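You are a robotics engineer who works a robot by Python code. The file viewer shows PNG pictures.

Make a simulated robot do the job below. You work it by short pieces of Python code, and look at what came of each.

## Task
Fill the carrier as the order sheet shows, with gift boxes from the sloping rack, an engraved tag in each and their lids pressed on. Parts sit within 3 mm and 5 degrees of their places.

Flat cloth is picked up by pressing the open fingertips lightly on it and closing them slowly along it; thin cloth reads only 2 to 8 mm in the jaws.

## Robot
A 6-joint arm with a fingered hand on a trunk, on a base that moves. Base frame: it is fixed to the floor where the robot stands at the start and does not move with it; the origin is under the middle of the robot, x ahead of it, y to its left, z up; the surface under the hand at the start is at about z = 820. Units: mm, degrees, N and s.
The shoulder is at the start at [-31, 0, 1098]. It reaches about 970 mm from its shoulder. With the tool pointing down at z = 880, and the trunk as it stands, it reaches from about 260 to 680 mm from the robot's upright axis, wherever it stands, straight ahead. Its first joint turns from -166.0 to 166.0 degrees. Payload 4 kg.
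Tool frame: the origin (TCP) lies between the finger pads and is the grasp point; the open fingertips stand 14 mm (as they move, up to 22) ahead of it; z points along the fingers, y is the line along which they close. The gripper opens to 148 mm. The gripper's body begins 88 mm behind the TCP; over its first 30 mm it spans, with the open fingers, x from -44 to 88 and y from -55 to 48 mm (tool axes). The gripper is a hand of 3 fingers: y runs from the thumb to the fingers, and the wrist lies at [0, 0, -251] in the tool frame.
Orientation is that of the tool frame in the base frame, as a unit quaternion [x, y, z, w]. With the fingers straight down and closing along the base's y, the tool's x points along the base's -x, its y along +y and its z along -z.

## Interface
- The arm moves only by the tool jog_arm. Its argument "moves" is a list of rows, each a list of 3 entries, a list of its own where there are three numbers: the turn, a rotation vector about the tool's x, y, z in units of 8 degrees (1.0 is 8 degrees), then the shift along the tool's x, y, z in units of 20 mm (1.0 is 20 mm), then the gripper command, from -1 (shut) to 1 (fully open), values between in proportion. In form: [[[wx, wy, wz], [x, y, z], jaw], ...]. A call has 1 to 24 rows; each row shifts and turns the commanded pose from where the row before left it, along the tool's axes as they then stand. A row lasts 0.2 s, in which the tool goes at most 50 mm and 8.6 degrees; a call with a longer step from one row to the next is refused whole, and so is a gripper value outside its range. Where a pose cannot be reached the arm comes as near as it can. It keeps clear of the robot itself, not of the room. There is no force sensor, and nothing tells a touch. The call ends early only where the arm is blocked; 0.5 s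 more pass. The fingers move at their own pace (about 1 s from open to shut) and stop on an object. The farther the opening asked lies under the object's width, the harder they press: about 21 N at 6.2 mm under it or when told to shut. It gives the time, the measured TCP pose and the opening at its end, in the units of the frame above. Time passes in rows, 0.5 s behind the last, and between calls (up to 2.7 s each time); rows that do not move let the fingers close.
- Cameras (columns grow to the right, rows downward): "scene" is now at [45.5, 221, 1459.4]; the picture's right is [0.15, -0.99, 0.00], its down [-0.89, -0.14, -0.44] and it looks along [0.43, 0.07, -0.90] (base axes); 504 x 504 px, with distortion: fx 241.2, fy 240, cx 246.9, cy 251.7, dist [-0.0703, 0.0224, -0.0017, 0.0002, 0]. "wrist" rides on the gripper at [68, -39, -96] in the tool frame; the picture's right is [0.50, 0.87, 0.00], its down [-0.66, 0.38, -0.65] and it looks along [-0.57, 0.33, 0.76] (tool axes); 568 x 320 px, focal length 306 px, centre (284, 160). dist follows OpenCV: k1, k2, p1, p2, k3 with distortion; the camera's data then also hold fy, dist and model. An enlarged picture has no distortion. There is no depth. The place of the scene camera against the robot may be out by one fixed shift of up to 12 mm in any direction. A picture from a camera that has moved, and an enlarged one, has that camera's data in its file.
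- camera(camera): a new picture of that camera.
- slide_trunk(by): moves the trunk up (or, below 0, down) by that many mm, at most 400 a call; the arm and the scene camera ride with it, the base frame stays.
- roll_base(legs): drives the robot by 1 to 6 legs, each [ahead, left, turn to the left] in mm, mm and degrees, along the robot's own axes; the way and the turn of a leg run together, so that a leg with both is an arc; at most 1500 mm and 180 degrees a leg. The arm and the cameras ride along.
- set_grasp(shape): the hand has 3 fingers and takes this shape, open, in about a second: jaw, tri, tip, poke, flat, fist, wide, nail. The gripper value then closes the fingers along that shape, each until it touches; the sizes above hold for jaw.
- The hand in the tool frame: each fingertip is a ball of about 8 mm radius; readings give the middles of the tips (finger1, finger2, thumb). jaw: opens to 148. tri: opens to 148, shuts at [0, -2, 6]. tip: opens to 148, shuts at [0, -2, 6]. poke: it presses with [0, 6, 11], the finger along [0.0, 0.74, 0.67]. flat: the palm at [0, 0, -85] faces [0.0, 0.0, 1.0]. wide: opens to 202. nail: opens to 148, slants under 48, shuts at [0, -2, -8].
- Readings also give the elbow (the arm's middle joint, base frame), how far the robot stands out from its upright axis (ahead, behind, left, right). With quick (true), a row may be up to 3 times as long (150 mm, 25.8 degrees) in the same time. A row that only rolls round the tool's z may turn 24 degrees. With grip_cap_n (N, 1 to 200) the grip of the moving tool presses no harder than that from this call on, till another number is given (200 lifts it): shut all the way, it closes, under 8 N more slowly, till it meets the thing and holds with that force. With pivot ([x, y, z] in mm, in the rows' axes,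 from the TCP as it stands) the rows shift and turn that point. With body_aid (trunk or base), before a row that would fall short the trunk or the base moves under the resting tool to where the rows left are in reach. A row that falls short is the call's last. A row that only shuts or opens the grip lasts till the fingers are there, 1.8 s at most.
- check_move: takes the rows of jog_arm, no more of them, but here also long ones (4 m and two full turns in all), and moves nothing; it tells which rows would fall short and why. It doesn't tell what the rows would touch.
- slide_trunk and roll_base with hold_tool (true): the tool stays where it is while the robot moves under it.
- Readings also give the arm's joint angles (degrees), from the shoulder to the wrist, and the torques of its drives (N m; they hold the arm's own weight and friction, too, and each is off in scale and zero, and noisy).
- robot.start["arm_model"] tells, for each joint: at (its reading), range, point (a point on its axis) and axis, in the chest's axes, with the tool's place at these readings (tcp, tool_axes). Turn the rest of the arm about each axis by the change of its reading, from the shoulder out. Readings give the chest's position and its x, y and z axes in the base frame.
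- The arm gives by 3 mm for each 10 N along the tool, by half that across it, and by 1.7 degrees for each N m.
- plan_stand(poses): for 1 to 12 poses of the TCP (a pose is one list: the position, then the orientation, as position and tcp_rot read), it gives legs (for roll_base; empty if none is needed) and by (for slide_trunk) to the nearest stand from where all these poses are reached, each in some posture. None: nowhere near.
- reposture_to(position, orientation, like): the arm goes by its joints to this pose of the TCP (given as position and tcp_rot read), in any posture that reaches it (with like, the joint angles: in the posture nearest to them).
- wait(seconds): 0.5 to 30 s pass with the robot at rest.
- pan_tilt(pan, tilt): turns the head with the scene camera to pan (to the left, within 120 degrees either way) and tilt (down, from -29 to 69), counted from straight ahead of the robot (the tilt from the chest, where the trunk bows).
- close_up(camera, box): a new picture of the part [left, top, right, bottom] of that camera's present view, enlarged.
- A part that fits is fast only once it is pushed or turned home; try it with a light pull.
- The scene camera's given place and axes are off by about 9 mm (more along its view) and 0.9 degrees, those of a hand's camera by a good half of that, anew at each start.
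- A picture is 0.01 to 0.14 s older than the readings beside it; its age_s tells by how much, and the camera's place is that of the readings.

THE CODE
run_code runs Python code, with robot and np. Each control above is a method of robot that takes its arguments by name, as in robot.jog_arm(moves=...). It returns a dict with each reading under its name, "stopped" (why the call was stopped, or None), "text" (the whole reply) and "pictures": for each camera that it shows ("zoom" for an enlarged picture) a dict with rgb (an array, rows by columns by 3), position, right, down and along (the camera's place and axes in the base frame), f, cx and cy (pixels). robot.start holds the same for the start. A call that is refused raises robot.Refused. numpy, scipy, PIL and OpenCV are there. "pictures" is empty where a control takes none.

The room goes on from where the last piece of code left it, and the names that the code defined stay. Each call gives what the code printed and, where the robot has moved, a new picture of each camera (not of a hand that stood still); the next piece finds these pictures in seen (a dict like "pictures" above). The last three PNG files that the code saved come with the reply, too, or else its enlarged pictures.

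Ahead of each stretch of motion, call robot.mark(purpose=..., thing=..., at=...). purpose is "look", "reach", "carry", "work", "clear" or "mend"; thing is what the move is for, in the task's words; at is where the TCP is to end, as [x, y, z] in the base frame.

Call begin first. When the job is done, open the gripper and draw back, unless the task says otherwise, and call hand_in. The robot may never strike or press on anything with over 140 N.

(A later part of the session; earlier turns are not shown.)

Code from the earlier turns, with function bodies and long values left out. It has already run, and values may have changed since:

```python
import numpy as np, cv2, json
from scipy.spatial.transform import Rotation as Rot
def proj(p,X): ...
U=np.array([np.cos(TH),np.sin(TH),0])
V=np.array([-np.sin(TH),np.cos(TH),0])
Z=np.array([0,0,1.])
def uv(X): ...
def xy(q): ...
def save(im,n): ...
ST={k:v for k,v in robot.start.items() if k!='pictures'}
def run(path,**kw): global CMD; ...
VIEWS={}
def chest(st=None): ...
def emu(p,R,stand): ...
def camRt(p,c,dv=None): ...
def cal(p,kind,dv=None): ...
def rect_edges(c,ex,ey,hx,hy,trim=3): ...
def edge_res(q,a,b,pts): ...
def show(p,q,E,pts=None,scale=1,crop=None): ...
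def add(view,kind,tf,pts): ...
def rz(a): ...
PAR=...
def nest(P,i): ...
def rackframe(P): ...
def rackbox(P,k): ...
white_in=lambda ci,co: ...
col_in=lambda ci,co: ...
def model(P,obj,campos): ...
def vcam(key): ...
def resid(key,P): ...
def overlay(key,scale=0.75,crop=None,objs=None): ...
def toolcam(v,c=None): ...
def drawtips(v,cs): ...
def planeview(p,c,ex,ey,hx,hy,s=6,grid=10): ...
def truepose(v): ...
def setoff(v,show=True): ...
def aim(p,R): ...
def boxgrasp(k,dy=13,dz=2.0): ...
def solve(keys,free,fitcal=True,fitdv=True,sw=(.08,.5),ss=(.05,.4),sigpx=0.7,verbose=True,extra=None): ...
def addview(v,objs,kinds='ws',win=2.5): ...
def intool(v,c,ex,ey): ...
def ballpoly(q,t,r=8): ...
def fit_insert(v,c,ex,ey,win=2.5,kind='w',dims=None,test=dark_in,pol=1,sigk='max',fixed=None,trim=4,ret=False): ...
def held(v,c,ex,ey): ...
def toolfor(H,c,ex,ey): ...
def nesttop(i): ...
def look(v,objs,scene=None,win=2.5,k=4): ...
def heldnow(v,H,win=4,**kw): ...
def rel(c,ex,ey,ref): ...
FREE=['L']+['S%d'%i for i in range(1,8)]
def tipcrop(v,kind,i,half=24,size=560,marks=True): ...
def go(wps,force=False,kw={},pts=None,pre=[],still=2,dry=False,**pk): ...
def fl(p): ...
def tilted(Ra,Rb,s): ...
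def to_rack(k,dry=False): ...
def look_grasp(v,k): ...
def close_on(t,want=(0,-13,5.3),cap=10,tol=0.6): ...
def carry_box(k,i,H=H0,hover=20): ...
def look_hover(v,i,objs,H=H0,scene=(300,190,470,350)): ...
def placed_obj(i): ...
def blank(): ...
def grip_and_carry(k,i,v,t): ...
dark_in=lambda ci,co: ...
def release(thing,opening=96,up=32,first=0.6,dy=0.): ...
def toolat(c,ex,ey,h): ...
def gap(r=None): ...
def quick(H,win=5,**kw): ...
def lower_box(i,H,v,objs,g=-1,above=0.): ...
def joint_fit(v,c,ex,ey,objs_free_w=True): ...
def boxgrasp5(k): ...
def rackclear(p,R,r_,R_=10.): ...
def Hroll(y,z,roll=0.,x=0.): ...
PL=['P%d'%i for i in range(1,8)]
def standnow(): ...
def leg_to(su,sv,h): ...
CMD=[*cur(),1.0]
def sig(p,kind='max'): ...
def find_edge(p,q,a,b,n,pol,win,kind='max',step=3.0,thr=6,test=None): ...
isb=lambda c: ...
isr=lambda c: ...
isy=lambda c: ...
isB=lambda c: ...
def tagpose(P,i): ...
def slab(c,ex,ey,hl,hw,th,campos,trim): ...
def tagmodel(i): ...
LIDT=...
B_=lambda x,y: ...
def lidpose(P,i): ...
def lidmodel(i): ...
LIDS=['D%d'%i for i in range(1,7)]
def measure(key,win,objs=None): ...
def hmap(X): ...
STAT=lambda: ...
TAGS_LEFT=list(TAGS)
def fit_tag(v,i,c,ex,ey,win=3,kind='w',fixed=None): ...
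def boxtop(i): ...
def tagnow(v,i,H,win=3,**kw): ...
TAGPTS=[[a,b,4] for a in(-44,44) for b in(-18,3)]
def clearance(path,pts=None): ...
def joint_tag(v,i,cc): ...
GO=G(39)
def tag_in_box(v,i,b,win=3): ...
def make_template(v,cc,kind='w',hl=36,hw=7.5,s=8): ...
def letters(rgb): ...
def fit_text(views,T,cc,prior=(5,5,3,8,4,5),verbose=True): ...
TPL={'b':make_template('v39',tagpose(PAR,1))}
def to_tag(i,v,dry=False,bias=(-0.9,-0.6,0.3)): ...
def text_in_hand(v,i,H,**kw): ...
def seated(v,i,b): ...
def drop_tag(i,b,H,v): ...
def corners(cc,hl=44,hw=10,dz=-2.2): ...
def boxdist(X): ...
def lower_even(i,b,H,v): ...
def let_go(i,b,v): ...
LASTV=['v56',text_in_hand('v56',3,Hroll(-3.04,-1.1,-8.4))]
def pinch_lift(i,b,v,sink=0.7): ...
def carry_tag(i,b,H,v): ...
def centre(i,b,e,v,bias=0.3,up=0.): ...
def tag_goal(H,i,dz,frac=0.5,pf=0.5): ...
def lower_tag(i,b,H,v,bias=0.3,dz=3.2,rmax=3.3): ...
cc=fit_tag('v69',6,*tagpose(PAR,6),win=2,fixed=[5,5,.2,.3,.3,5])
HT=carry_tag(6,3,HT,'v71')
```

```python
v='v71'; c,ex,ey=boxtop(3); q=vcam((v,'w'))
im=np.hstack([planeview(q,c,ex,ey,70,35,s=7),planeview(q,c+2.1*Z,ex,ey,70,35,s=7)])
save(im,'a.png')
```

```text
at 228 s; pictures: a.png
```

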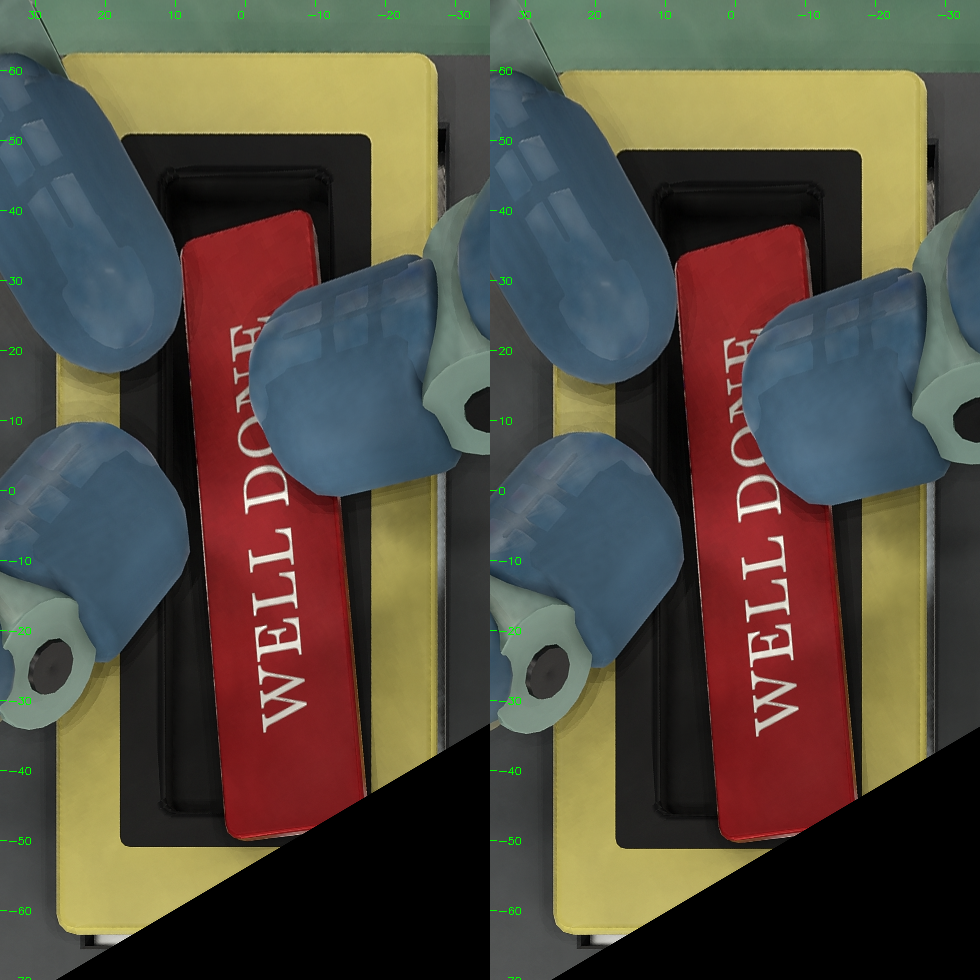

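```python
v='v71'; c,ex,ey=boxtop(3)
for roll in (-15,-8,0):
    Rr=np.stack([ex,ey,Z],1)@Rot.from_euler('ZYX',[5,2,roll],degrees=True).as_matrix()
    c0=(c-5.5*ex-4*ey+1*Z,Rr[:,0],Rr[:,1])
    c1=fit_tag(v,6,*c0,win=3,fixed=[10,10,3,20,5,10]); print('edges',rel(*c1,boxtop(3)))
    c2=fit_text([(v,'w')],TPL['r'],c1); print('text',rel(*c2,boxtop(3)))
CT=c2
def corners(cc,ref):
    n=np.cross(cc[1],cc[2])
    for sx in (1,-1):
        for sy in (1,-1):
            P=cc[0]+sx*PAR['tl']/2*cc[1]+sy*PAR['tw']/2*cc[2]; print((sx,sy),'top',rel(P,cc[1],cc[2],ref)[0],'bottom',rel(P-2.1*n,cc[1],cc[2],ref)[0])
corners(CT,boxtop(3))
p,R=truepose(v)
for f in ST['fingertips']: print('tip',rel(p+R@np.array(f),ex,ey,boxtop(3))[0])
print('tcp',rel(p,ex,ey,boxtop(3))[0])
```

```text
fit [ 1.7   0.58 -0.01  5.25  1.25  0.5 ] n [9, 0, 55, 33] med res 0.27
edges (array([-3.86, -3.3 ,  0.78]), array([-9.88,  2.87,  5.49]))
text fit [-1.34 -0.32  0.76 -0.74 -0.4  -0.1 ] res 0.23
text (array([-5.13, -3.6 ,  1.66]), array([-10.6 ,   2.43,   5.45]))
fit [ 1.71  0.57 -0.08 -1.74  1.28  0.42] n [9, 0, 55, 33] med res 0.28
edges (array([-3.85, -3.3 ,  0.78]), array([-9.87,  2.87,  5.49]))
text fit [-1.35 -0.32  0.76 -0.75 -0.4  -0.1 ] res 0.23
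text (array([-5.13, -3.6 ,  1.66]), array([-10.6 ,   2.43,   5.45]))
fit [ 1.71  0.56 -0.16 -9.73  1.31  0.33] n [9, 0, 55, 33] med res 0.27
edges (array([-3.85, -3.3 ,  0.78]), array([-9.86,  2.88,  5.49]))
text fit [-1.35 -0.32  0.76 -0.76 -0.4  -0.09] res 0.23
text (array([-5.13, -3.6 ,  1.66]), array([-10.6 ,   2.43,   5.45]))
(1, 1) top [37.63 10.02 -2.36] bottom [37.56  9.63 -4.43]
(1, -1) top [39.57 -9.26  1.22] bottom [39.5  -9.65 -0.85]
(-1, 1) top [-49.83   2.06   2.11] bottom [-49.9    1.67   0.05]
(-1, -1) top [-47.9  -17.21   5.69] bottom [-47.97 -17.6    3.63]
tip [-13.62  13.2   15.27]
tip [16.59 12.91 16.61]
tip [  0.18 -12.88  17.8 ]
tcp [0.36 4.19 8.35]
at 228 s; pictures: none, as the robot has not moved
```

```python
BX=boxtop(3)
def boxtool(b,x,y,z,pitch=0.,yaw=0.,roll=0.):
    c,ex,ey=boxtop(b); B=np.stack([ex,ey,Z],1)
    return c+B@np.array([x,y,z],float), B@Rot.from_euler('ZYX',[yaw,pitch,roll],degrees=True).as_matrix()@np.diag([-1.,1,-1])
def tips_in(v,b):
    p,R=truepose(v); c,ex,ey=boxtop(b)
    print('tcp',rel(p,ex,ey,boxtop(b))[0],'tips',[rel(p+R@np.array(f),ex,ey,boxtop(b))[0].round(1).tolist() for f in VIEWS[v]['st']['fingertips']])
p,R=aim(*boxtool(3,-39,-0.5,2.0))
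robot.mark(purpose='mend',thing='WELL DONE tag',at=fl(aim(*boxtool(3,-39,10.7,2.0))[0]))
p0,R0,_=CMD
go([(p0+2*Z-8*U,R0,GO,10),(p+8*Z,R,GO,14),(p,R,GO,4)],blend=5,still=2)
look('v72',PL+FREE+LIDS); tips_in('v72',3)
c2=fit_text([('v72','w')],TPL['r'],CT); print('text',rel(*c2,boxtop(3)))
save(cv2.resize(VIEWS['v72']['w']['rgb'][200:1200,500:1800],None,fx=.6,fy=.6),'a.png')
```

```text
rows 7 clear [3, 4, 4, 5, 2, -1, -2]
t 230.0 stopped None | uvz [431.54  28.12 846.4 ] meas-cmd [0.96 1.81 0.89] rot err [-0.17, 0.03, 0.07] | grip 37.7 [[24.3, 14.2, -8.2], [-23.9, 13.4, -8.2], [-0.1, -28.0, -8.4]] | q [-14.8, 29.8, 0.0, 109.3, -4.1, 32.2, -64.4]

('v72', 'w') 28 rms 0.28 med 0.23 [-0.02  0.02  0.12 -0.06  0.01  0.95]
true-cmd [1.25 1.07 0.3 ] [-0.18  0.02  0.09]
tcp [-39.11  -1.02   2.16] tips [[-63.5, 13.1, 10.3], [-15.3, 12.4, 10.4], [-39.0, -29.0, 10.5]]
text fit [ 0.16 -0.07  0.45  0.54  0.23  0.08] res 0.07
text (array([-4.95, -3.57,  2.11]), array([-10.08,   2.69,   5.49]))
at 230 s; pictures: scene, wrist, a.png
```

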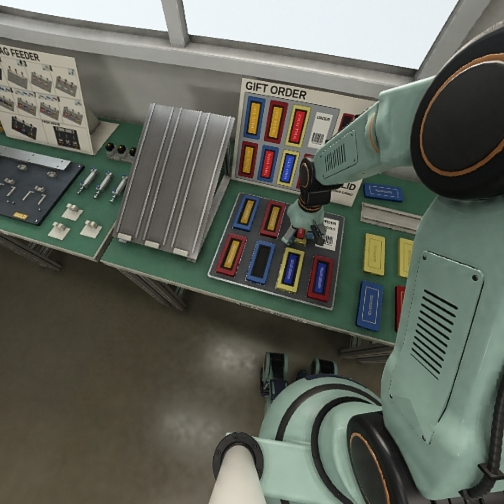

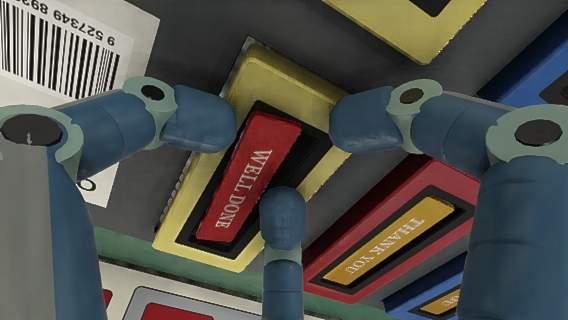

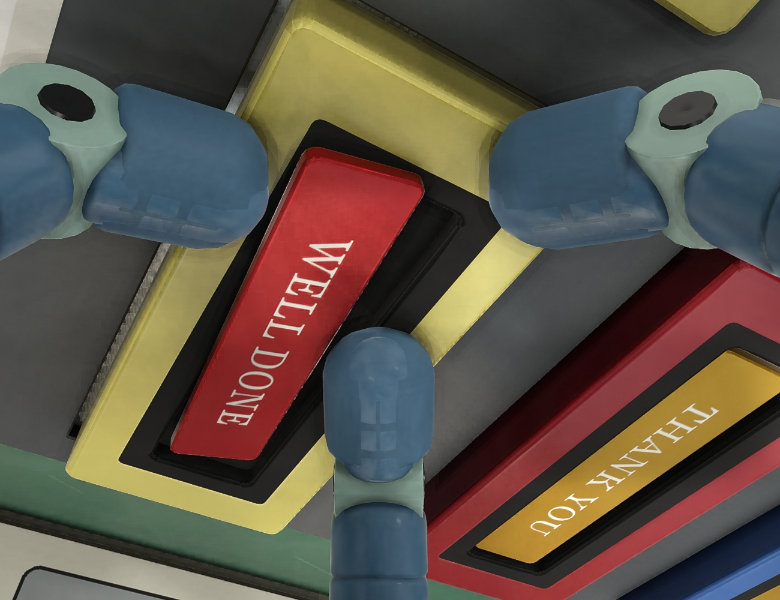

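```python
p0,R0,g0=CMD; c,ex,ey=boxtop(3)
run([(p0+ey*s-0.3*Z,R0,g0) for s in (4,7.5,10.5,12.6,12.6)])
look('v73',PL+FREE+LIDS); tips_in('v73',3)
Rr=np.stack([ex,ey,Z],1)@Rot.from_euler('ZYX',[1,2.7,-3],degrees=True).as_matrix()
c1=fit_tag('v73',6,c-5*ex+0.3*Z,Rr[:,0],Rr[:,1],win=3,fixed=[10,10,3,20,5,10]); print('edges',rel(*c1,boxtop(3)))
CT=fit_text([('v73','w')],TPL['r'],c1); print('text',rel(*CT,boxtop(3))); corners(CT,boxtop(3))
save(cv2.resize(VIEWS['v73']['w']['rgb'][200:1200,500:1800],None,fx=.6,fy=.6),'a.png')
```

```text
t 231.1 stopped None | uvz [432.35  40.08 845.3 ] meas-cmd [1.74 1.16 0.09] rot err [-0.17, 0.03, 0.07] | grip 37.6 [[24.3, 14.2, -8.2], [-23.9, 13.4, -8.2], [-0.1, -28.0, -8.4]] | q [-16.2, 30.4, 0.0, 108.2, -4.4, 32.8, -62.7]

('v73', 'w') 34 rms 0.31 med 0.14 [ 0.    0.02  0.   -0.11  0.58 -0.71]
true-cmd [1.42 0.81 0.03] [-0.18  0.02  0.08]
tcp [-38.94  11.32   1.6 ] tips [[-63.3, 25.5, 9.8], [-15.1, 24.8, 9.9], [-38.8, -16.7, 10.0]]
fit [ 0.07  0.45 -0.42  3.06 -0.2  -1.57] n [9, 9, 55, 42] med res 0.16
edges (array([-4.96,  0.43, -0.15]), array([ 0.  ,  2.46, -0.57]))
text fit [ 0.37 -0.25  0.21 -0.05  0.51 -0.01] res 0.06
text (array([-4.59,  0.17,  0.05]), array([-0.04,  2.98, -0.57]))
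(1, 1) top [39.42  9.58 -2.24] bottom [39.31  9.58 -4.34]
(1, -1) top [ 39.22 -10.11  -2.22] bottom [ 39.12 -10.12  -4.32]
(-1, 1) top [-48.4   10.46   2.32] bottom [-48.51  10.46   0.22]
(-1, -1) top [-48.6   -9.23   2.34] bottom [-48.7   -9.24   0.24]
at 231 s; pictures: scene, wrist, a.png
```

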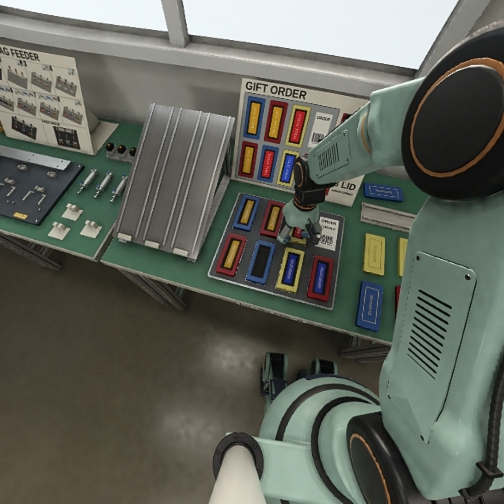

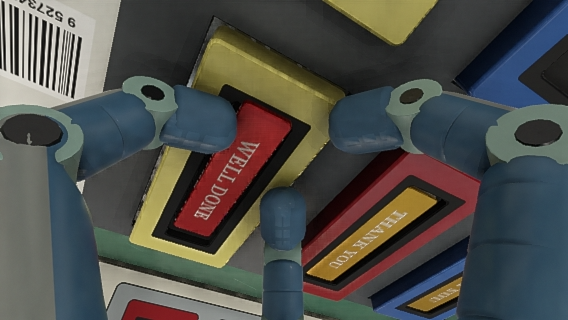

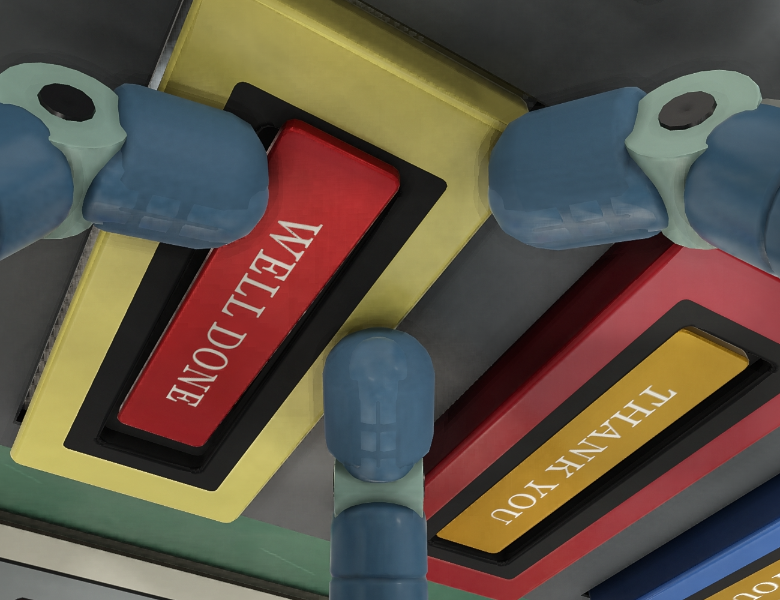

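```python
pa,Ra=aim(*boxtool(3,-35.6,-10.7,2.9,pitch=-3)); pb,_=aim(*boxtool(3,-25.8,-10.7,2.9,pitch=-3))
robot.mark(purpose='mend',thing='WELL DONE tag',at=fl(pb))
p0,R0,g0=CMD; c,ex,ey=boxtop(3)
path=[(p0-3*ey+2*Z,tilted(R0,Ra,.3),g0),(p0-11*ey+3.5*Z+1*ex,tilted(R0,Ra,.7),g0),(pa+3*ey+1.5*Z,Ra,g0),(pa,Ra,g0),(pa+3*ex,Ra,g0),(pa+6*ex,Ra,g0),(pa+8.5*ex,Ra,g0),(pb,Ra,g0),(pb,Ra,g0),(pb+3*Z,Ra,g0),(pb+12*Z,Ra,g0)]
run(path)
look('v74',PL+FREE+LIDS); tips_in('v74',3)
e=seated('v74',6,3)
save(cv2.resize(VIEWS['v74']['w']['rgb'][200:1200,500:1800],None,fx=.6,fy=.6),'a.png')
```

```text
t 233.7 stopped None | uvz [445.36  19.31 860.  ] meas-cmd [1.68 2.46 1.49] rot err [-0.22, -0.1, 0.4] | grip 37.6 [[24.3, 14.2, -8.2], [-23.9, 13.4, -8.2], [-0.1, -28.0, -8.4]] | q [-13.9, 28.0, 0.0, 109.9, -6.4, 30.7, -63.4]

('v74', 'w') 33 rms 0.48 med 0.20 [-0.07 -0.1  -0.04 -0.29 -0.6   0.09]
true-cmd [ 1.35  1.26 -0.05] [-0.16 -0.16  0.28]
tcp [-25.88 -10.25  14.82] tips [[-50.6, 3.9, 21.7], [-2.5, 3.2, 24.3], [-26.1, -38.3, 23.2]]
fit [-0.23  0.83 -0.13 -2.03  0.17 -1.19] n [9, 6, 33, 51] med res 0.31
text fit [-0.22 -0.27 -0.23  1.9  -0.19 -0.31] res 0.12
tag in box 3 (array([-0.45,  0.55, -2.35]), array([-0.13, -0.04, -1.5 ]))
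at 234 s; pictures: scene, wrist, a.png
```

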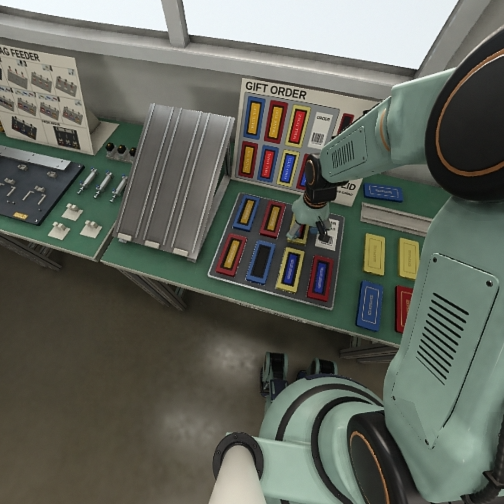

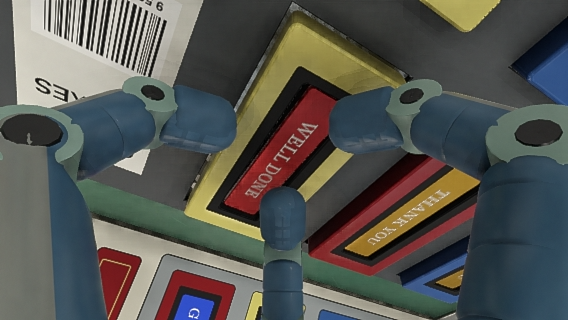

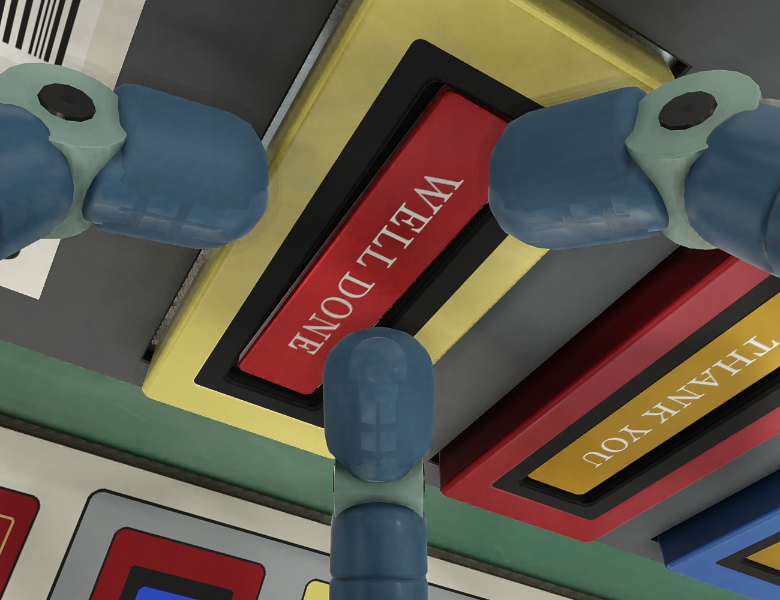

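```python
t=to_tag(7,'v75',bias=(-1.8,-0.5,-0.5))
save(cv2.resize(VIEWS['v75']['w']['rgb'][0:1000,500:1800],None,fx=.5,fy=.5),'a.png')
cc=fit_text([('v75','w')],TPL['r'],tagpose(PAR,7)); print(intool('v75',*cc))
```

```text
rows 16 clear [18, 31, 32, 32, 43, 43, 43, 42, 42, 42, 36, 25, 13, 1, -2, -5]
t 237.6 stopped None | uvz [ 595.34 -429.26  831.5 ] meas-cmd [2.41 2.16 0.54] rot err [0.0, 0.0, 0.34] | grip 39.1 [[24.3, 14.2, -8.2], [-23.8, 13.5, -8.7], [-0.1, -28.0, -8.4]] | q [32.1, 56.2, 0.0, 57.6, 5.5, 58.8, -115.5]

('v75', 'w') 12 rms 0.44 med 0.39 [ 0.02 -0.01  0.   -1.21  0.35 -0.1 ]
true-cmd [1.61 0.88 0.37] [-0.    0.06  0.22]
tag in tool (array([-0.18, -5.87, -1.33]), array([-0.  , -0.06,  0.22])) [2.14, -23.5, -0.14, -5.55, -0.03, 0.16, 0.08]
text fit [-0.17 -0.28  0.48  0.07  0.24  0.  ] res 0.11
(array([-0.01, -6.15, -1.82]), array([-0.08,  0.18,  0.22]))
at 238 s; pictures: scene, wrist, a.png
```

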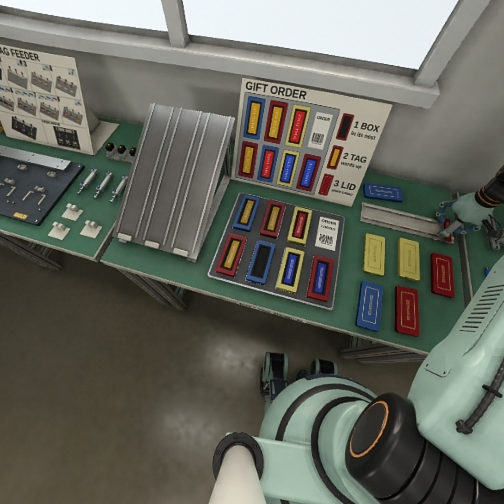

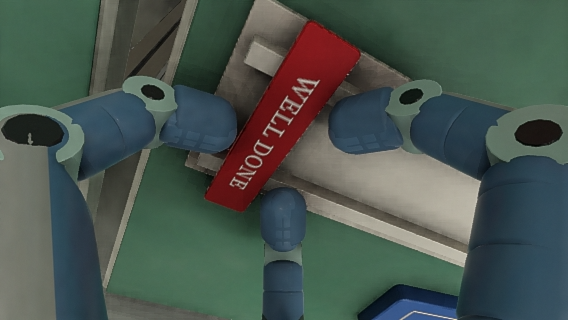

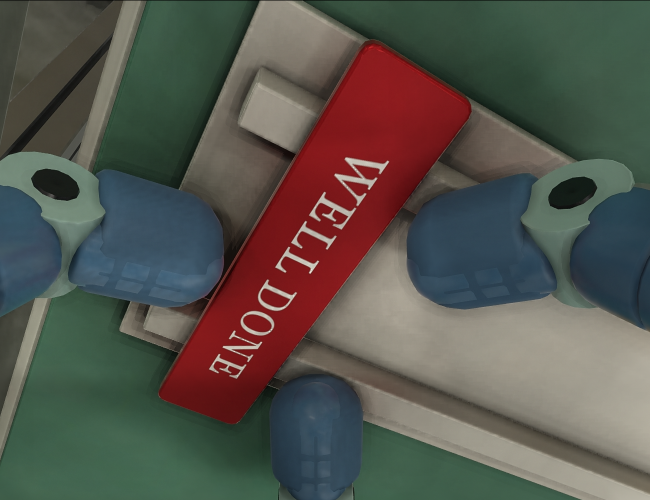

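```python
HT=pinch_lift(7,5,'v76',sink=0.8)
```

```text
t 239.3 stopped None | uvz [ 595.05 -429.17  831.5 ] meas-cmd [2.13 2.26 1.34] rot err [0.0, 0.0, 0.34] | grip 22.2 [[8.6, 7.2, -6.4], [-17.9, 11.3, -8.3], [1.0, -24.4, -8.0]] | q [32.0, 56.2, 0.0, 57.6, 5.5, 58.7, -115.5]
33.65
t 240.1 stopped None | uvz [ 596.7  -429.61  843.1 ] meas-cmd [ 3.77  1.81 -0.06] rot err [0.0, 0.0, 0.34] | grip 17.9 [[3.8, 6.4, -9.9], [-14.8, 7.8, -10.3], [-0.3, -24.1, -7.4]] | q [32.1, 55.2, 0.0, 57.7, 5.4, 59.7, -115.4]
31.200000000000003
fit [ 2.51  0.91  1.27  6.01 -3.19 -0.08] n [6, 9, 48, 42] med res 0.22
in tool (array([-2.51, -7.95, -2.37]), array([-13.01,  -3.19,   0.28]))
text fit [ 0.35 -0.12 -0.86  1.34 -0.83 -0.06] res 0.17
in tool (array([-2.91, -7.88, -1.53]), array([-14.35,  -4.02,   0.4 ]))
at 240 s; pictures: scene, wrist, a.png
```

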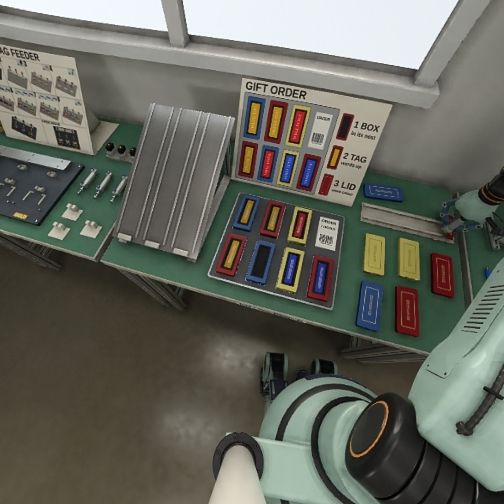

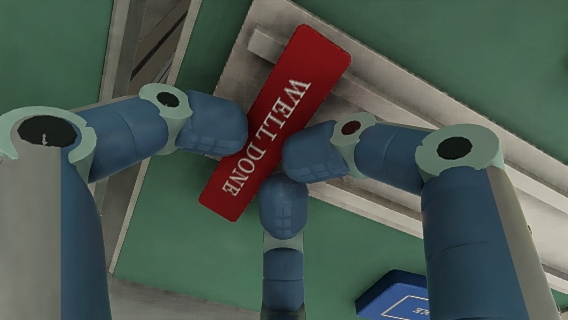

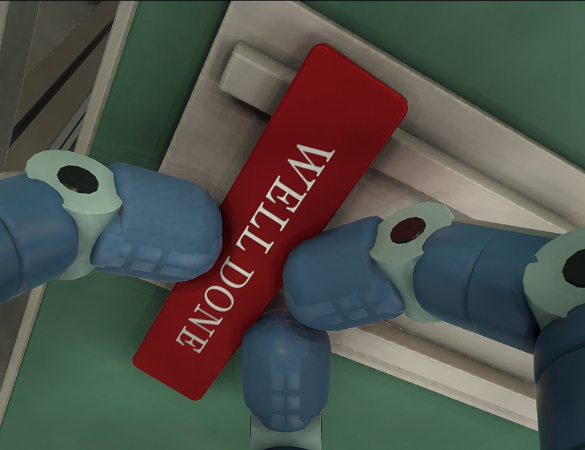

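```python
def carry_tag2(i,b,H,v):
    roll=abs(np.degrees(Rot.from_matrix(H[1]@np.diag([-1.,1,-1])).as_rotvec()[0]))
    p,R=tag_goal(H,b,2.7,frac=min(.5,4.5/roll),pf=0.7); p0,R0,_=CMD; q0,q=uv(p0),uv(p); p=p-xy([0.7,0.9,0])
    wps=[(p0+20*Z-22*U,R0,-1,16)]
    f=np.clip(40/np.linalg.norm((q-q0)[:2]),0,.4); bb=p+(wps[-1][0]-p)*f; bb[2]=874
    wps+=[(p0+(p-p0)*.15+np.array([0,0,876-p0[2]]),tilted(R0,R,.15),-1,30),(bb,R,-1,38),(p+8*Z,R,-1,16)]
    go(wps,blend=28,pts=TAGPTS,still=2); print(gap())
    if 'T%d'%i in TAGS_LEFT: TAGS_LEFT.remove('T%d'%i)
    look(v,PL+FREE+LIDS); cc=text_in_hand(v,i,H); print('tag - box',rel(*cc,boxtop(b)))
    save(cv2.resize(VIEWS[v]['w']['rgb'][0:1000,500:1800],None,fx=.5,fy=.5),'a.png'); return held(v,*cc)
HT=carry_tag2(7,5,HT,'v77')
```

```text
rows 22 clear [10, 19, 27, 31, 35, 37, 37, 37, 36, 36, 36, 25, 23, 23, 22, 22, 22, 21, 16, 10, 3, 0]
t 245.0 stopped None | uvz [316.31 120.2  853.2 ] meas-cmd [0.87 0.63 0.86] rot err [0.19, -0.03, 0.03] | grip 18.1 [[3.8, 6.4, -9.9], [-14.0, 9.2, -10.4], [0.3, -23.1, -7.4]] | q [-33.7, 27.5, 0.0, 115.3, -11.1, 35.4, -39.8]
30.900000000000002

('v77', 'w') 33 rms 0.61 med 0.29 [ 0.09 -0.1  -0.03 -0.21  1.33  0.05]
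true-cmd [1.04 1.49 0.7 ] [ 0.02  0.03 -0.  ]
text fit [ 0.45  0.01  0.15  2.84 -2.63 -0.13] res 0.25
in tool (array([-3.34, -7.91, -1.71]), array([-17.18,  -6.63,   0.76]))
tag - box (array([ 0.78,  0.58, 11.55]), array([12.7 , -3.77, -0.53]))
at 245 s; pictures: scene, wrist, a.png
```

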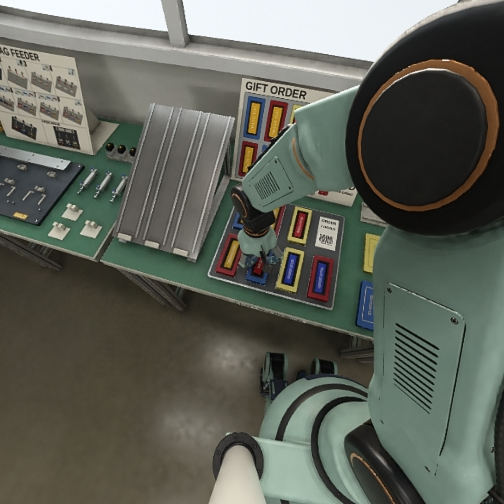

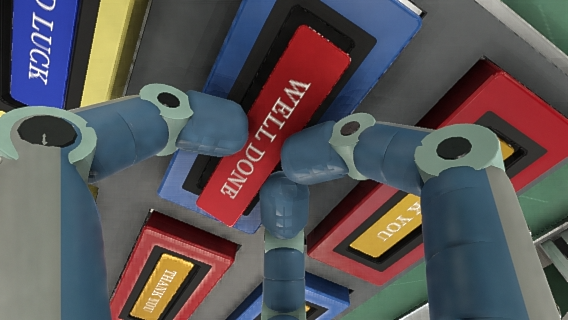

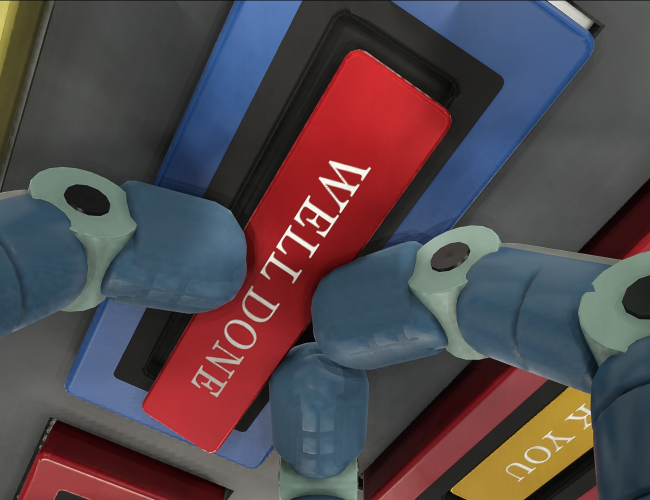

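```python
p,R=aim(*tag_goal(HT,5,2.9,frac=5/17.2,pf=0.53)); p=p+0.2*V+0.2*U
go([(p+3*Z,R,-1,4),(p,R,-1,3)],blend=1,ease=False,still=2,pts=TAGPTS)
look('v78',PL+FREE+LIDS); cc=text_in_hand('v78',7,HT); e=rel(*cc,boxtop(5)); print('tag - box',e); corners(cc,boxtop(5)); tips_in('v78',5)
LASTV[:]=['v78',cc]
if -0.5<e[0][0]<1.3 and abs(e[0][1]-0.2)<1.0 and abs(e[1][2])<1.1: e=let_go(7,5,'v78b')
else: print('NOT RELEASED')
```

```text
rows 3 clear [-3, -6, -9]
t 246.1 stopped None | uvz [315.93 119.7  844.  ] meas-cmd [1.15 0.54 0.33] rot err [-0.11, 0.01, 0.04] | grip 18.1 [[3.8, 6.4, -9.9], [-14.0, 9.2, -10.4], [0.3, -23.1, -7.4]] | q [-33.7, 28.9, 0.0, 114.7, -11.3, 35.5, -40.0]

('v78', 'w') 30 rms 0.55 med 0.34 [ 0.05 -0.06 -0.1   0.21  0.46 -0.35]
true-cmd [0.92 1.43 0.49] [-0.12  0.    0.01]
text fit [-0.    0.01  0.03 -0.06 -0.02  0.  ] res 0.25
in tool (array([-3.33, -7.91, -1.74]), array([-17.12,  -6.65,   0.76]))
tag - box (array([0.08, 0.15, 2.75]), array([12.  , -3.1 , -0.23]))
(1, 1) top [43.97  9.36  7.14] bottom [44.08  9.8   5.09]
(1, -1) top [44.   -9.91  3.04] bottom [44.11 -9.47  0.99]
(-1, 1) top [-43.85  10.2    2.46] bottom [-43.73  10.64   0.4 ]
(-1, -1) top [-43.81  -9.06  -1.64] bottom [-43.7   -8.62  -3.69]
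tcp [-3.48  7.83  0.52] tips [[-6.8, 15.1, 10.0], [11.0, 18.1, 9.2], [-3.0, -14.5, 10.0]]
t 248.6 stopped None | uvz [316.95 118.62 870.3 ] meas-cmd [ 2.16 -0.54  1.63] rot err [-0.11, 0.01, 0.04] | grip 39.7 [[23.8, 14.2, -7.8], [-24.3, 14.2, -8.6], [-0.1, -27.3, -8.0]] | q [-33.8, 25.7, 0.0, 114.6, -10.5, 38.6, -40.8]

('v78b', 'w') 43 rms 0.43 med 0.24 [-0.05  0.05 -0.    0.07 -0.74 -1.46]
true-cmd [0.98 0.32 0.99] [-0.05 -0.12  0.  ]
fit [-1.02  0.5   0.92  0.31  0.67 -0.76] n [9, 9, 55, 43] med res 0.17
text fit [ 0.23  0.04 -1.22 -0.6  -0.66 -0.23] res 0.23
tag in box 5 (array([-0.81,  0.54, -2.3 ]), array([-0.3 ,  0.01, -0.99]))
at 249 s; pictures: scene, wrist, a.png
```

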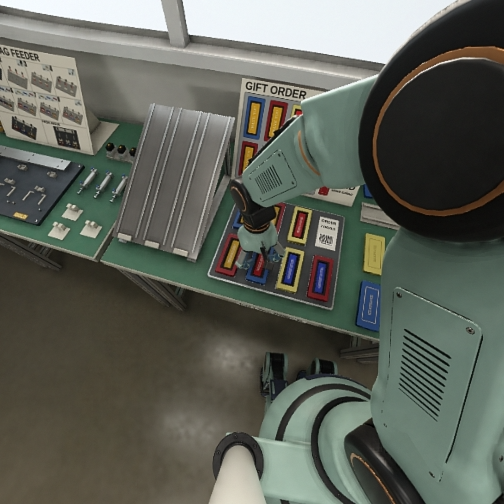

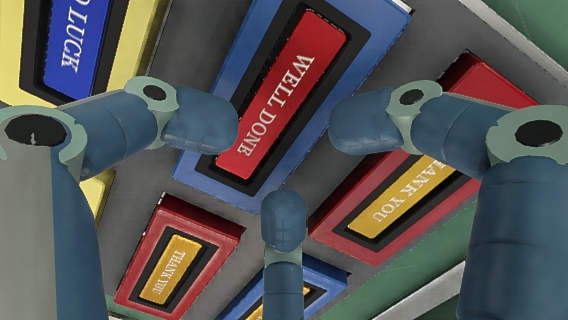

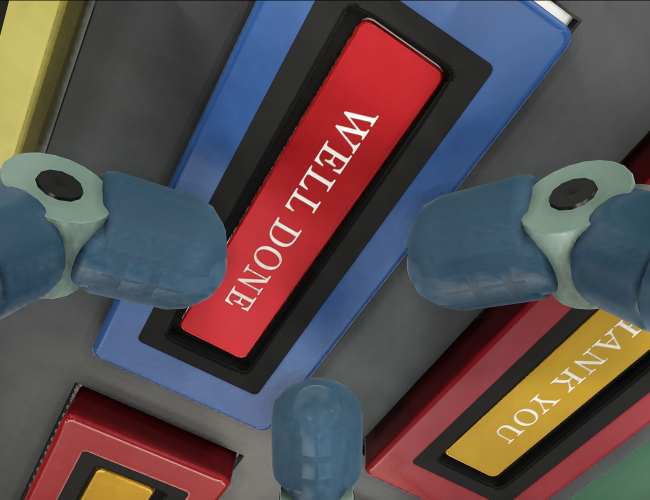

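```python
for k,d in VIEWS.items():
    s=d.get('st',{})
    if 'fingertips' in s and s.get('shape')!='nail': print(k,list(d.keys()),s.get('shape'),s['grip_width'],s['fingertips'],uv(np.array(s['position'])).round(0))
print(LIDT)
```

```text
v0 ['st', 'w', 's'] jaw 147.6 [[70.6, 41.3, 6.1], [-70.3, 40.4, 5.7], [0.2, -82.4, 6.2]] [ 451.   41. 1143.]
v1 ['st', 'w', 's'] jaw 113.5 [[54.6, 30.9, 6.9], [-55.1, 31.1, 6.3], [-0.5, -65.5, 6.2]] [ 421.  244. 1063.]
v2 ['st', 'w', 's'] jaw 112.1 [[55.2, 32.0, 5.4], [-55.6, 32.1, 5.6], [1.0, -64.3, 5.8]] [ 422.  243. 1064.]
v3 ['st', 'w', 's'] jaw 93.4 [[44.9, 26.0, 5.9], [-44.8, 25.6, 6.1], [-0.1, -54.9, 5.9]] [ 402.  354. 1020.]
v4 ['st', 'w', 's'] jaw 95.6 [[47.4, 27.4, 6.0], [-48.9, 28.0, 6.1], [0.0, -56.3, 5.8]] [451. 345. 946.]
v5 ['st', 'w'] jaw 87.8 [[41.5, 25.0, 6.3], [-42.5, 25.3, 6.0], [0.3, -54.5, 4.8]] [451. 348. 946.]
v6 ['st', 'w'] jaw 84.5 [[38.2, 23.8, 5.9], [-39.1, 24.4, 5.4], [0.3, -54.5, 4.8]] [451. 348. 947.]
v7 ['st', 'w'] jaw 69.8 [[30.0, 22.9, 5.1], [-29.7, 23.5, 5.0], [-0.5, -47.0, 5.5]] [450. 349. 949.]
v8 ['st', 'w', 's'] jaw 64.5 [[23.2, 16.9, 4.4], [-23.3, 17.5, 3.8], [0.2, -49.2, 5.3]] [468.  38. 872.]
v9 ['st', 'w', 's'] jaw 64.5 [[23.2, 16.9, 4.4], [-23.3, 17.5, 3.8], [0.2, -49.2, 5.3]] [470.  43. 850.]
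v10 ['st', 'w', 's'] jaw 64.4 [[23.2, 16.9, 4.4], [-23.3, 17.5, 3.8], [0.2, -49.2, 5.3]] [470.  43. 850.]
v11 ['st', 'w'] jaw 95.6 [[47.8, 27.9, 5.4], [-48.2, 28.5, 6.0], [-0.2, -58.1, 6.6]] [ 566.  526. 1000.]
t ['st', 'w'] jaw 67.3 [[29.9, 21.7, 4.5], [-30.2, 21.7, 5.1], [-0.6, -44.8, 6.2]] [327. 455. 926.]
v12 ['st', 'w', 's'] jaw 65.2 [[24.8, 18.1, 4.0], [-24.4, 17.9, 4.0], [0.2, -46.3, 5.8]] [316. -43. 867.]
v13 ['st', 'w'] jaw 65.3 [[24.8, 18.1, 4.0], [-24.4, 17.9, 4.0], [0.2, -46.3, 5.8]] [316. -46. 850.]
v14 ['st', 'w'] jaw 98.7 [[49.4, 28.4, 5.8], [-49.6, 27.8, 6.1], [0.9, -56.2, 5.9]] [333. 348. 897.]
v15 ['st', 'w', 's'] jaw 66.5 [[28.4, 18.3, 4.4], [-24.7, 17.8, 4.9], [0.2, -47.6, 5.8]] [317.  42. 866.]
v16 ['st', 'w'] jaw 65.9 [[27.5, 18.3, 4.7], [-24.7, 17.8, 4.9], [0.2, -47.6, 5.8]] [318.  40. 848.]
v17 ['st', 'w'] jaw 97.3 [[48.6, 27.7, 6.1], [-49.0, 27.8, 6.2], [0.5, -55.9, 6.0]] [450. 437. 948.]
v18 ['st', 'w', 's'] jaw 65.7 [[29.0, 20.4, 5.2], [-26.2, 18.3, 4.3], [-0.3, -46.5, 6.7]] [317. 128. 868.]
v19 ['st', 'w'] jaw 67.0 [[29.8, 20.1, 4.7], [-26.2, 18.3, 4.3], [-0.6, -47.3, 6.3]] [318. 125. 848.]
v20 ['st', 'w'] jaw 97.2 [[47.7, 27.8, 6.3], [-47.9, 28.4, 6.2], [-0.4, -56.6, 6.0]] [449. 527. 949.]
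v21 ['st', 'w', 's'] jaw 65.2 [[28.8, 22.4, 3.7], [-26.6, 21.9, 3.7], [-0.4, -43.8, 6.0]] [469. 127. 868.]
v22 ['st', 'w'] jaw 65.1 [[28.8, 22.4, 3.7], [-26.6, 21.9, 3.7], [-0.4, -43.8, 6.0]] [469. 123. 850.]
v23 ['st', 'w'] jaw 96.4 [[47.5, 27.8, 5.9], [-48.5, 28.0, 6.5], [-0.2, -55.6, 6.4]] [334. 437. 897.]
v24 ['st', 'w', 's'] jaw 0.1 [[7.6, 4.1, 7.3], [-6.2, 3.4, 7.3], [-0.2, -7.9, 6.1]] [470. 210. 868.]
v25 ['st', 'w'] jaw 59.4 [[32.9, 19.1, 6.0], [-33.2, 19.0, 6.4], [-0.1, -37.6, 5.6]] [212. 305. 869.]
v26 ['st', 'w'] jaw 59.4 [[32.0, 19.0, 5.6], [-32.3, 18.7, 5.7], [-0.1, -37.6, 5.6]] [210. 320. 846.]
v27 ['st', 'w'] jaw 92.7 [[47.5, 26.5, 5.9], [-46.8, 26.6, 5.9], [0.2, -55.2, 5.6]] [229. 316. 856.]
v28 ['st', 'w', 's'] jaw 70.0 [[32.7, 20.2, 4.6], [-35.4, 20.2, 4.9], [0.1, -46.0, 6.0]] [468. 209. 867.]
v29 ['st', 'w', 's'] jaw 69.8 [[32.7, 20.2, 4.6], [-33.6, 20.1, 5.0], [0.1, -46.0, 6.0]] [470. 212. 849.]
v30 ['st', 'w'] jaw 93.3 [[47.6, 27.5, 6.4], [-47.3, 27.1, 6.0], [0.4, -55.6, 6.2]] [334. 527. 895.]
v31 ['st', 'w', 's'] jaw 66.8 [[35.9, 20.6, 6.3], [-36.0, 20.7, 6.2], [-0.3, -40.7, 6.1]] [316. 209. 868.]
v32 ['st', 'w'] jaw 92.8 [[46.8, 27.6, 6.0], [-46.3, 27.5, 5.6], [-0.2, -54.3, 6.1]] [324. 448. 923.]
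v33 ['st', 'w', 's'] jaw 67.4 [[29.9, 21.7, 4.5], [-30.2, 21.7, 5.1], [-0.6, -44.8, 6.2]] [319. 210. 866.]
v34 ['st', 'w'] jaw 67.4 [[29.0, 21.3, 6.0], [-30.1, 20.6, 5.1], [-0.6, -44.8, 6.2]] [318. 211. 849.]
v35 ['st', 'w', 's'] jaw 96.7 [[47.8, 28.5, 5.7], [-50.0, 27.5, 6.2], [0.4, -56.3, 5.4]] [318. 212. 902.]
{'y': (-2, 'g', <function <lambda> at 0x7f47a9011260>), 'r': (2, 'g', <function <lambda> at 0x7f47a9010e00>), 'b': (2, 'r', <function <lambda> at 0x7f47a9010fe0>)}
at 249 s; pictures: none, as the robot has not moved
```

```python
ims=[]
for k,d in VIEWS.items():
    if 'w' not in d: continue
    try: q=vcam((k,'w'))
    except Exception as e: continue
    for i in range(1,7):
        c=lidpose(PAR,i)[0]; dd=(c-q['position'])@q['along']
        if dd<20: continue
        m=proj(q,c[None])[0]; h,w=q['rgb'].shape[:2]
        if 0<m[0]<w and 0<m[1]<h: print(k,i,m.round(),round(np.linalg.norm(c-q['position'])),q['rgb'].shape)
```

```text
v0 6 [344. 461.] 576 (1280, 2272, 3)
v36 1 [340. 518.] 246 (1280, 2272, 3)
v36 6 [ 413. 1193.] 450 (1280, 2272, 3)
v37 6 [566. 769.] 215 (1280, 2272, 3)
v38 6 [451. 951.] 193 (1280, 2272, 3)
v39 6 [448. 955.] 193 (1280, 2272, 3)
v40 6 [449. 944.] 194 (1280, 2272, 3)
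v41 6 [482. 880.] 199 (1280, 2272, 3)
v45 6 [ 734. 1020.] 190 (1280, 2272, 3)
v46 6 [571. 707.] 197 (962, 1707, 3)
v49 6 [ 994. 1102.] 201 (1280, 2272, 3)
v50 6 [745. 769.] 209 (962, 1707, 3)
v59 6 [1150. 1175.] 220 (1280, 2272, 3)
v60 6 [862. 832.] 226 (962, 1707, 3)
v65 6 [1439. 1230.] 243 (1280, 2272, 3)
v66 6 [1072.  878.] 246 (962, 1707, 3)
v70 6 [1216.  914.] 275 (962, 1707, 3)
v76 6 [1333.  942.] 306 (962, 1707, 3)
at 249 s; pictures: none, as the robot has not moved
```

```python
a=VIEWS['v38']['w']['rgb'][650:1280,0:1100]; b=VIEWS['v36']['w']['rgb'][150:900,0:900]
save(a,'a.png'); save(b,'b.png')
save(cv2.resize(VIEWS['v28']['w']['rgb'],None,fx=.6,fy=.6),'c.png')
```

```text
at 249 s; pictures: a.png, b.png, c.png
```

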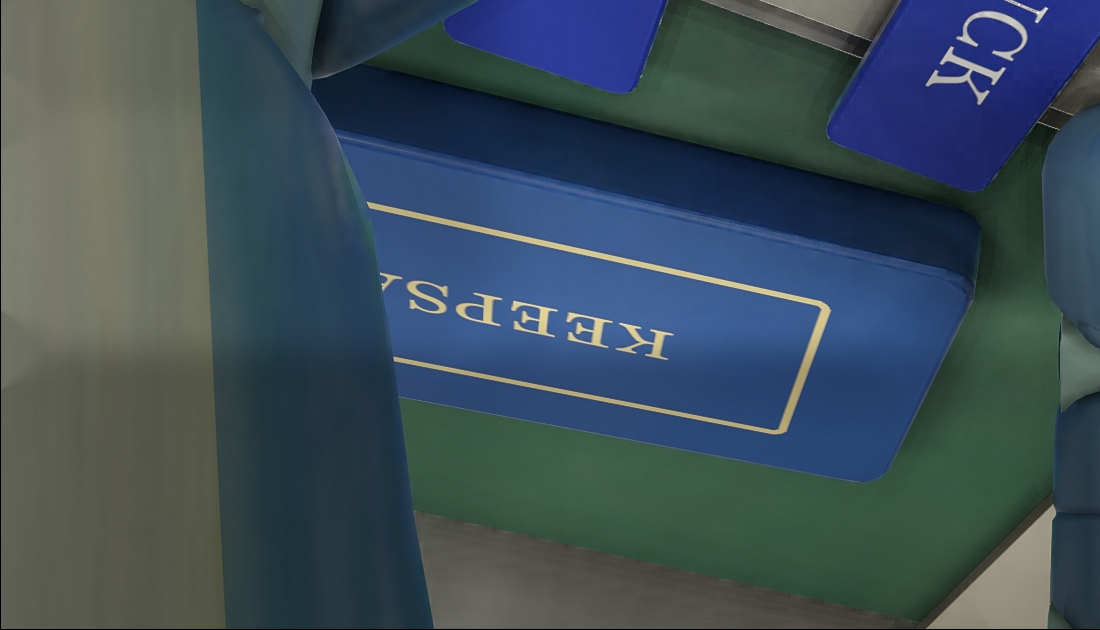

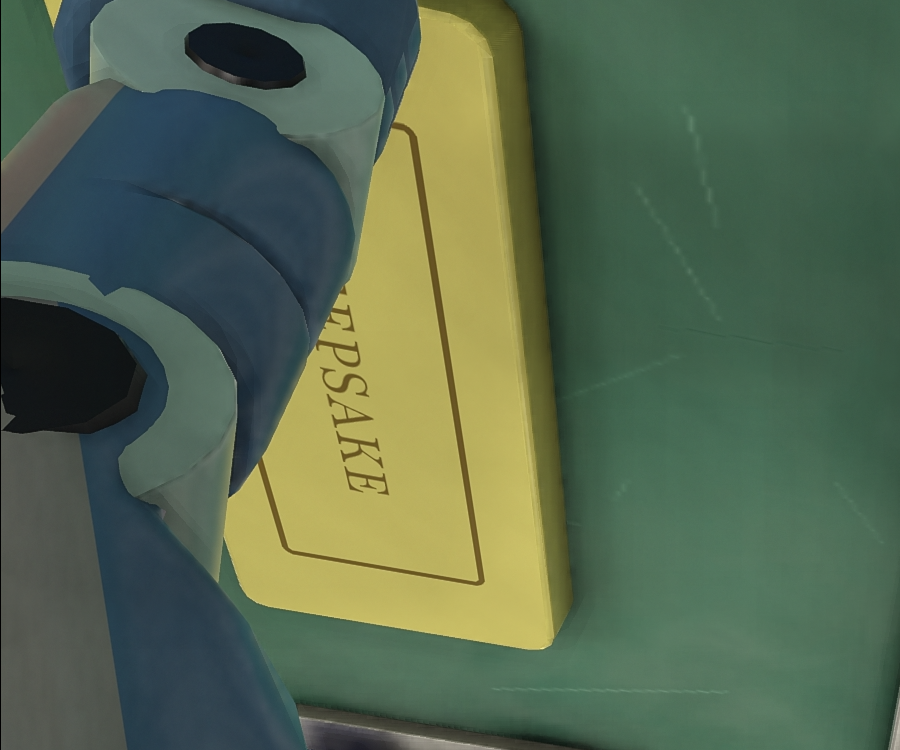

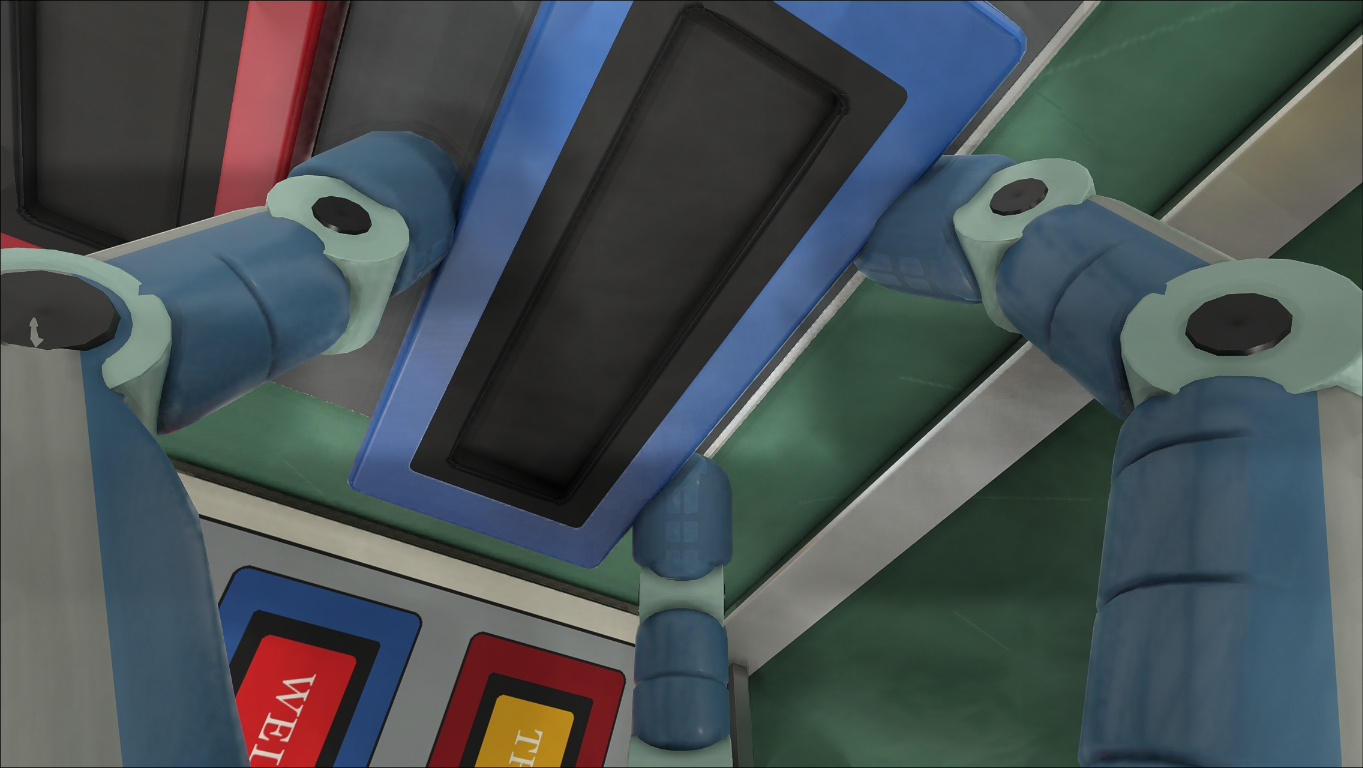

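```python
c,ex,ey=lidpose(PAR,6); print(uv(c),uv(ex),uv(ey))
ims=[]
for k in ['v38','v45','v49']:
    q=vcam((k,'w'))
    ims.append(planeview(q,c,ey,-ex,45,75,s=8))
save(np.vstack(ims[:2]),'a.png')
ims=[]
for k in ['v38','v45','v49','v59']:
    q=vcam((k,'w')); print(k,rel(q['position'],ex,ey,(c,ex,ey))[0])
    ims.append(planeview(q,c-29.5*ey,Z,-ex,16,75,s=8,grid=5))
save(np.vstack(ims),'b.png')
```

```text
[ 695.47 -228.81  829.85] [ 0.12 -0.99  0.  ] [0.99 0.12 0.  ]
v38 [ -38.11 -163.49   96.01]
v45 [   7.02 -164.18   95.68]
v49 [  49.06 -170.28   95.85]
v59 [  93.27 -175.31   95.71]
at 249 s; pictures: a.png, b.png
```

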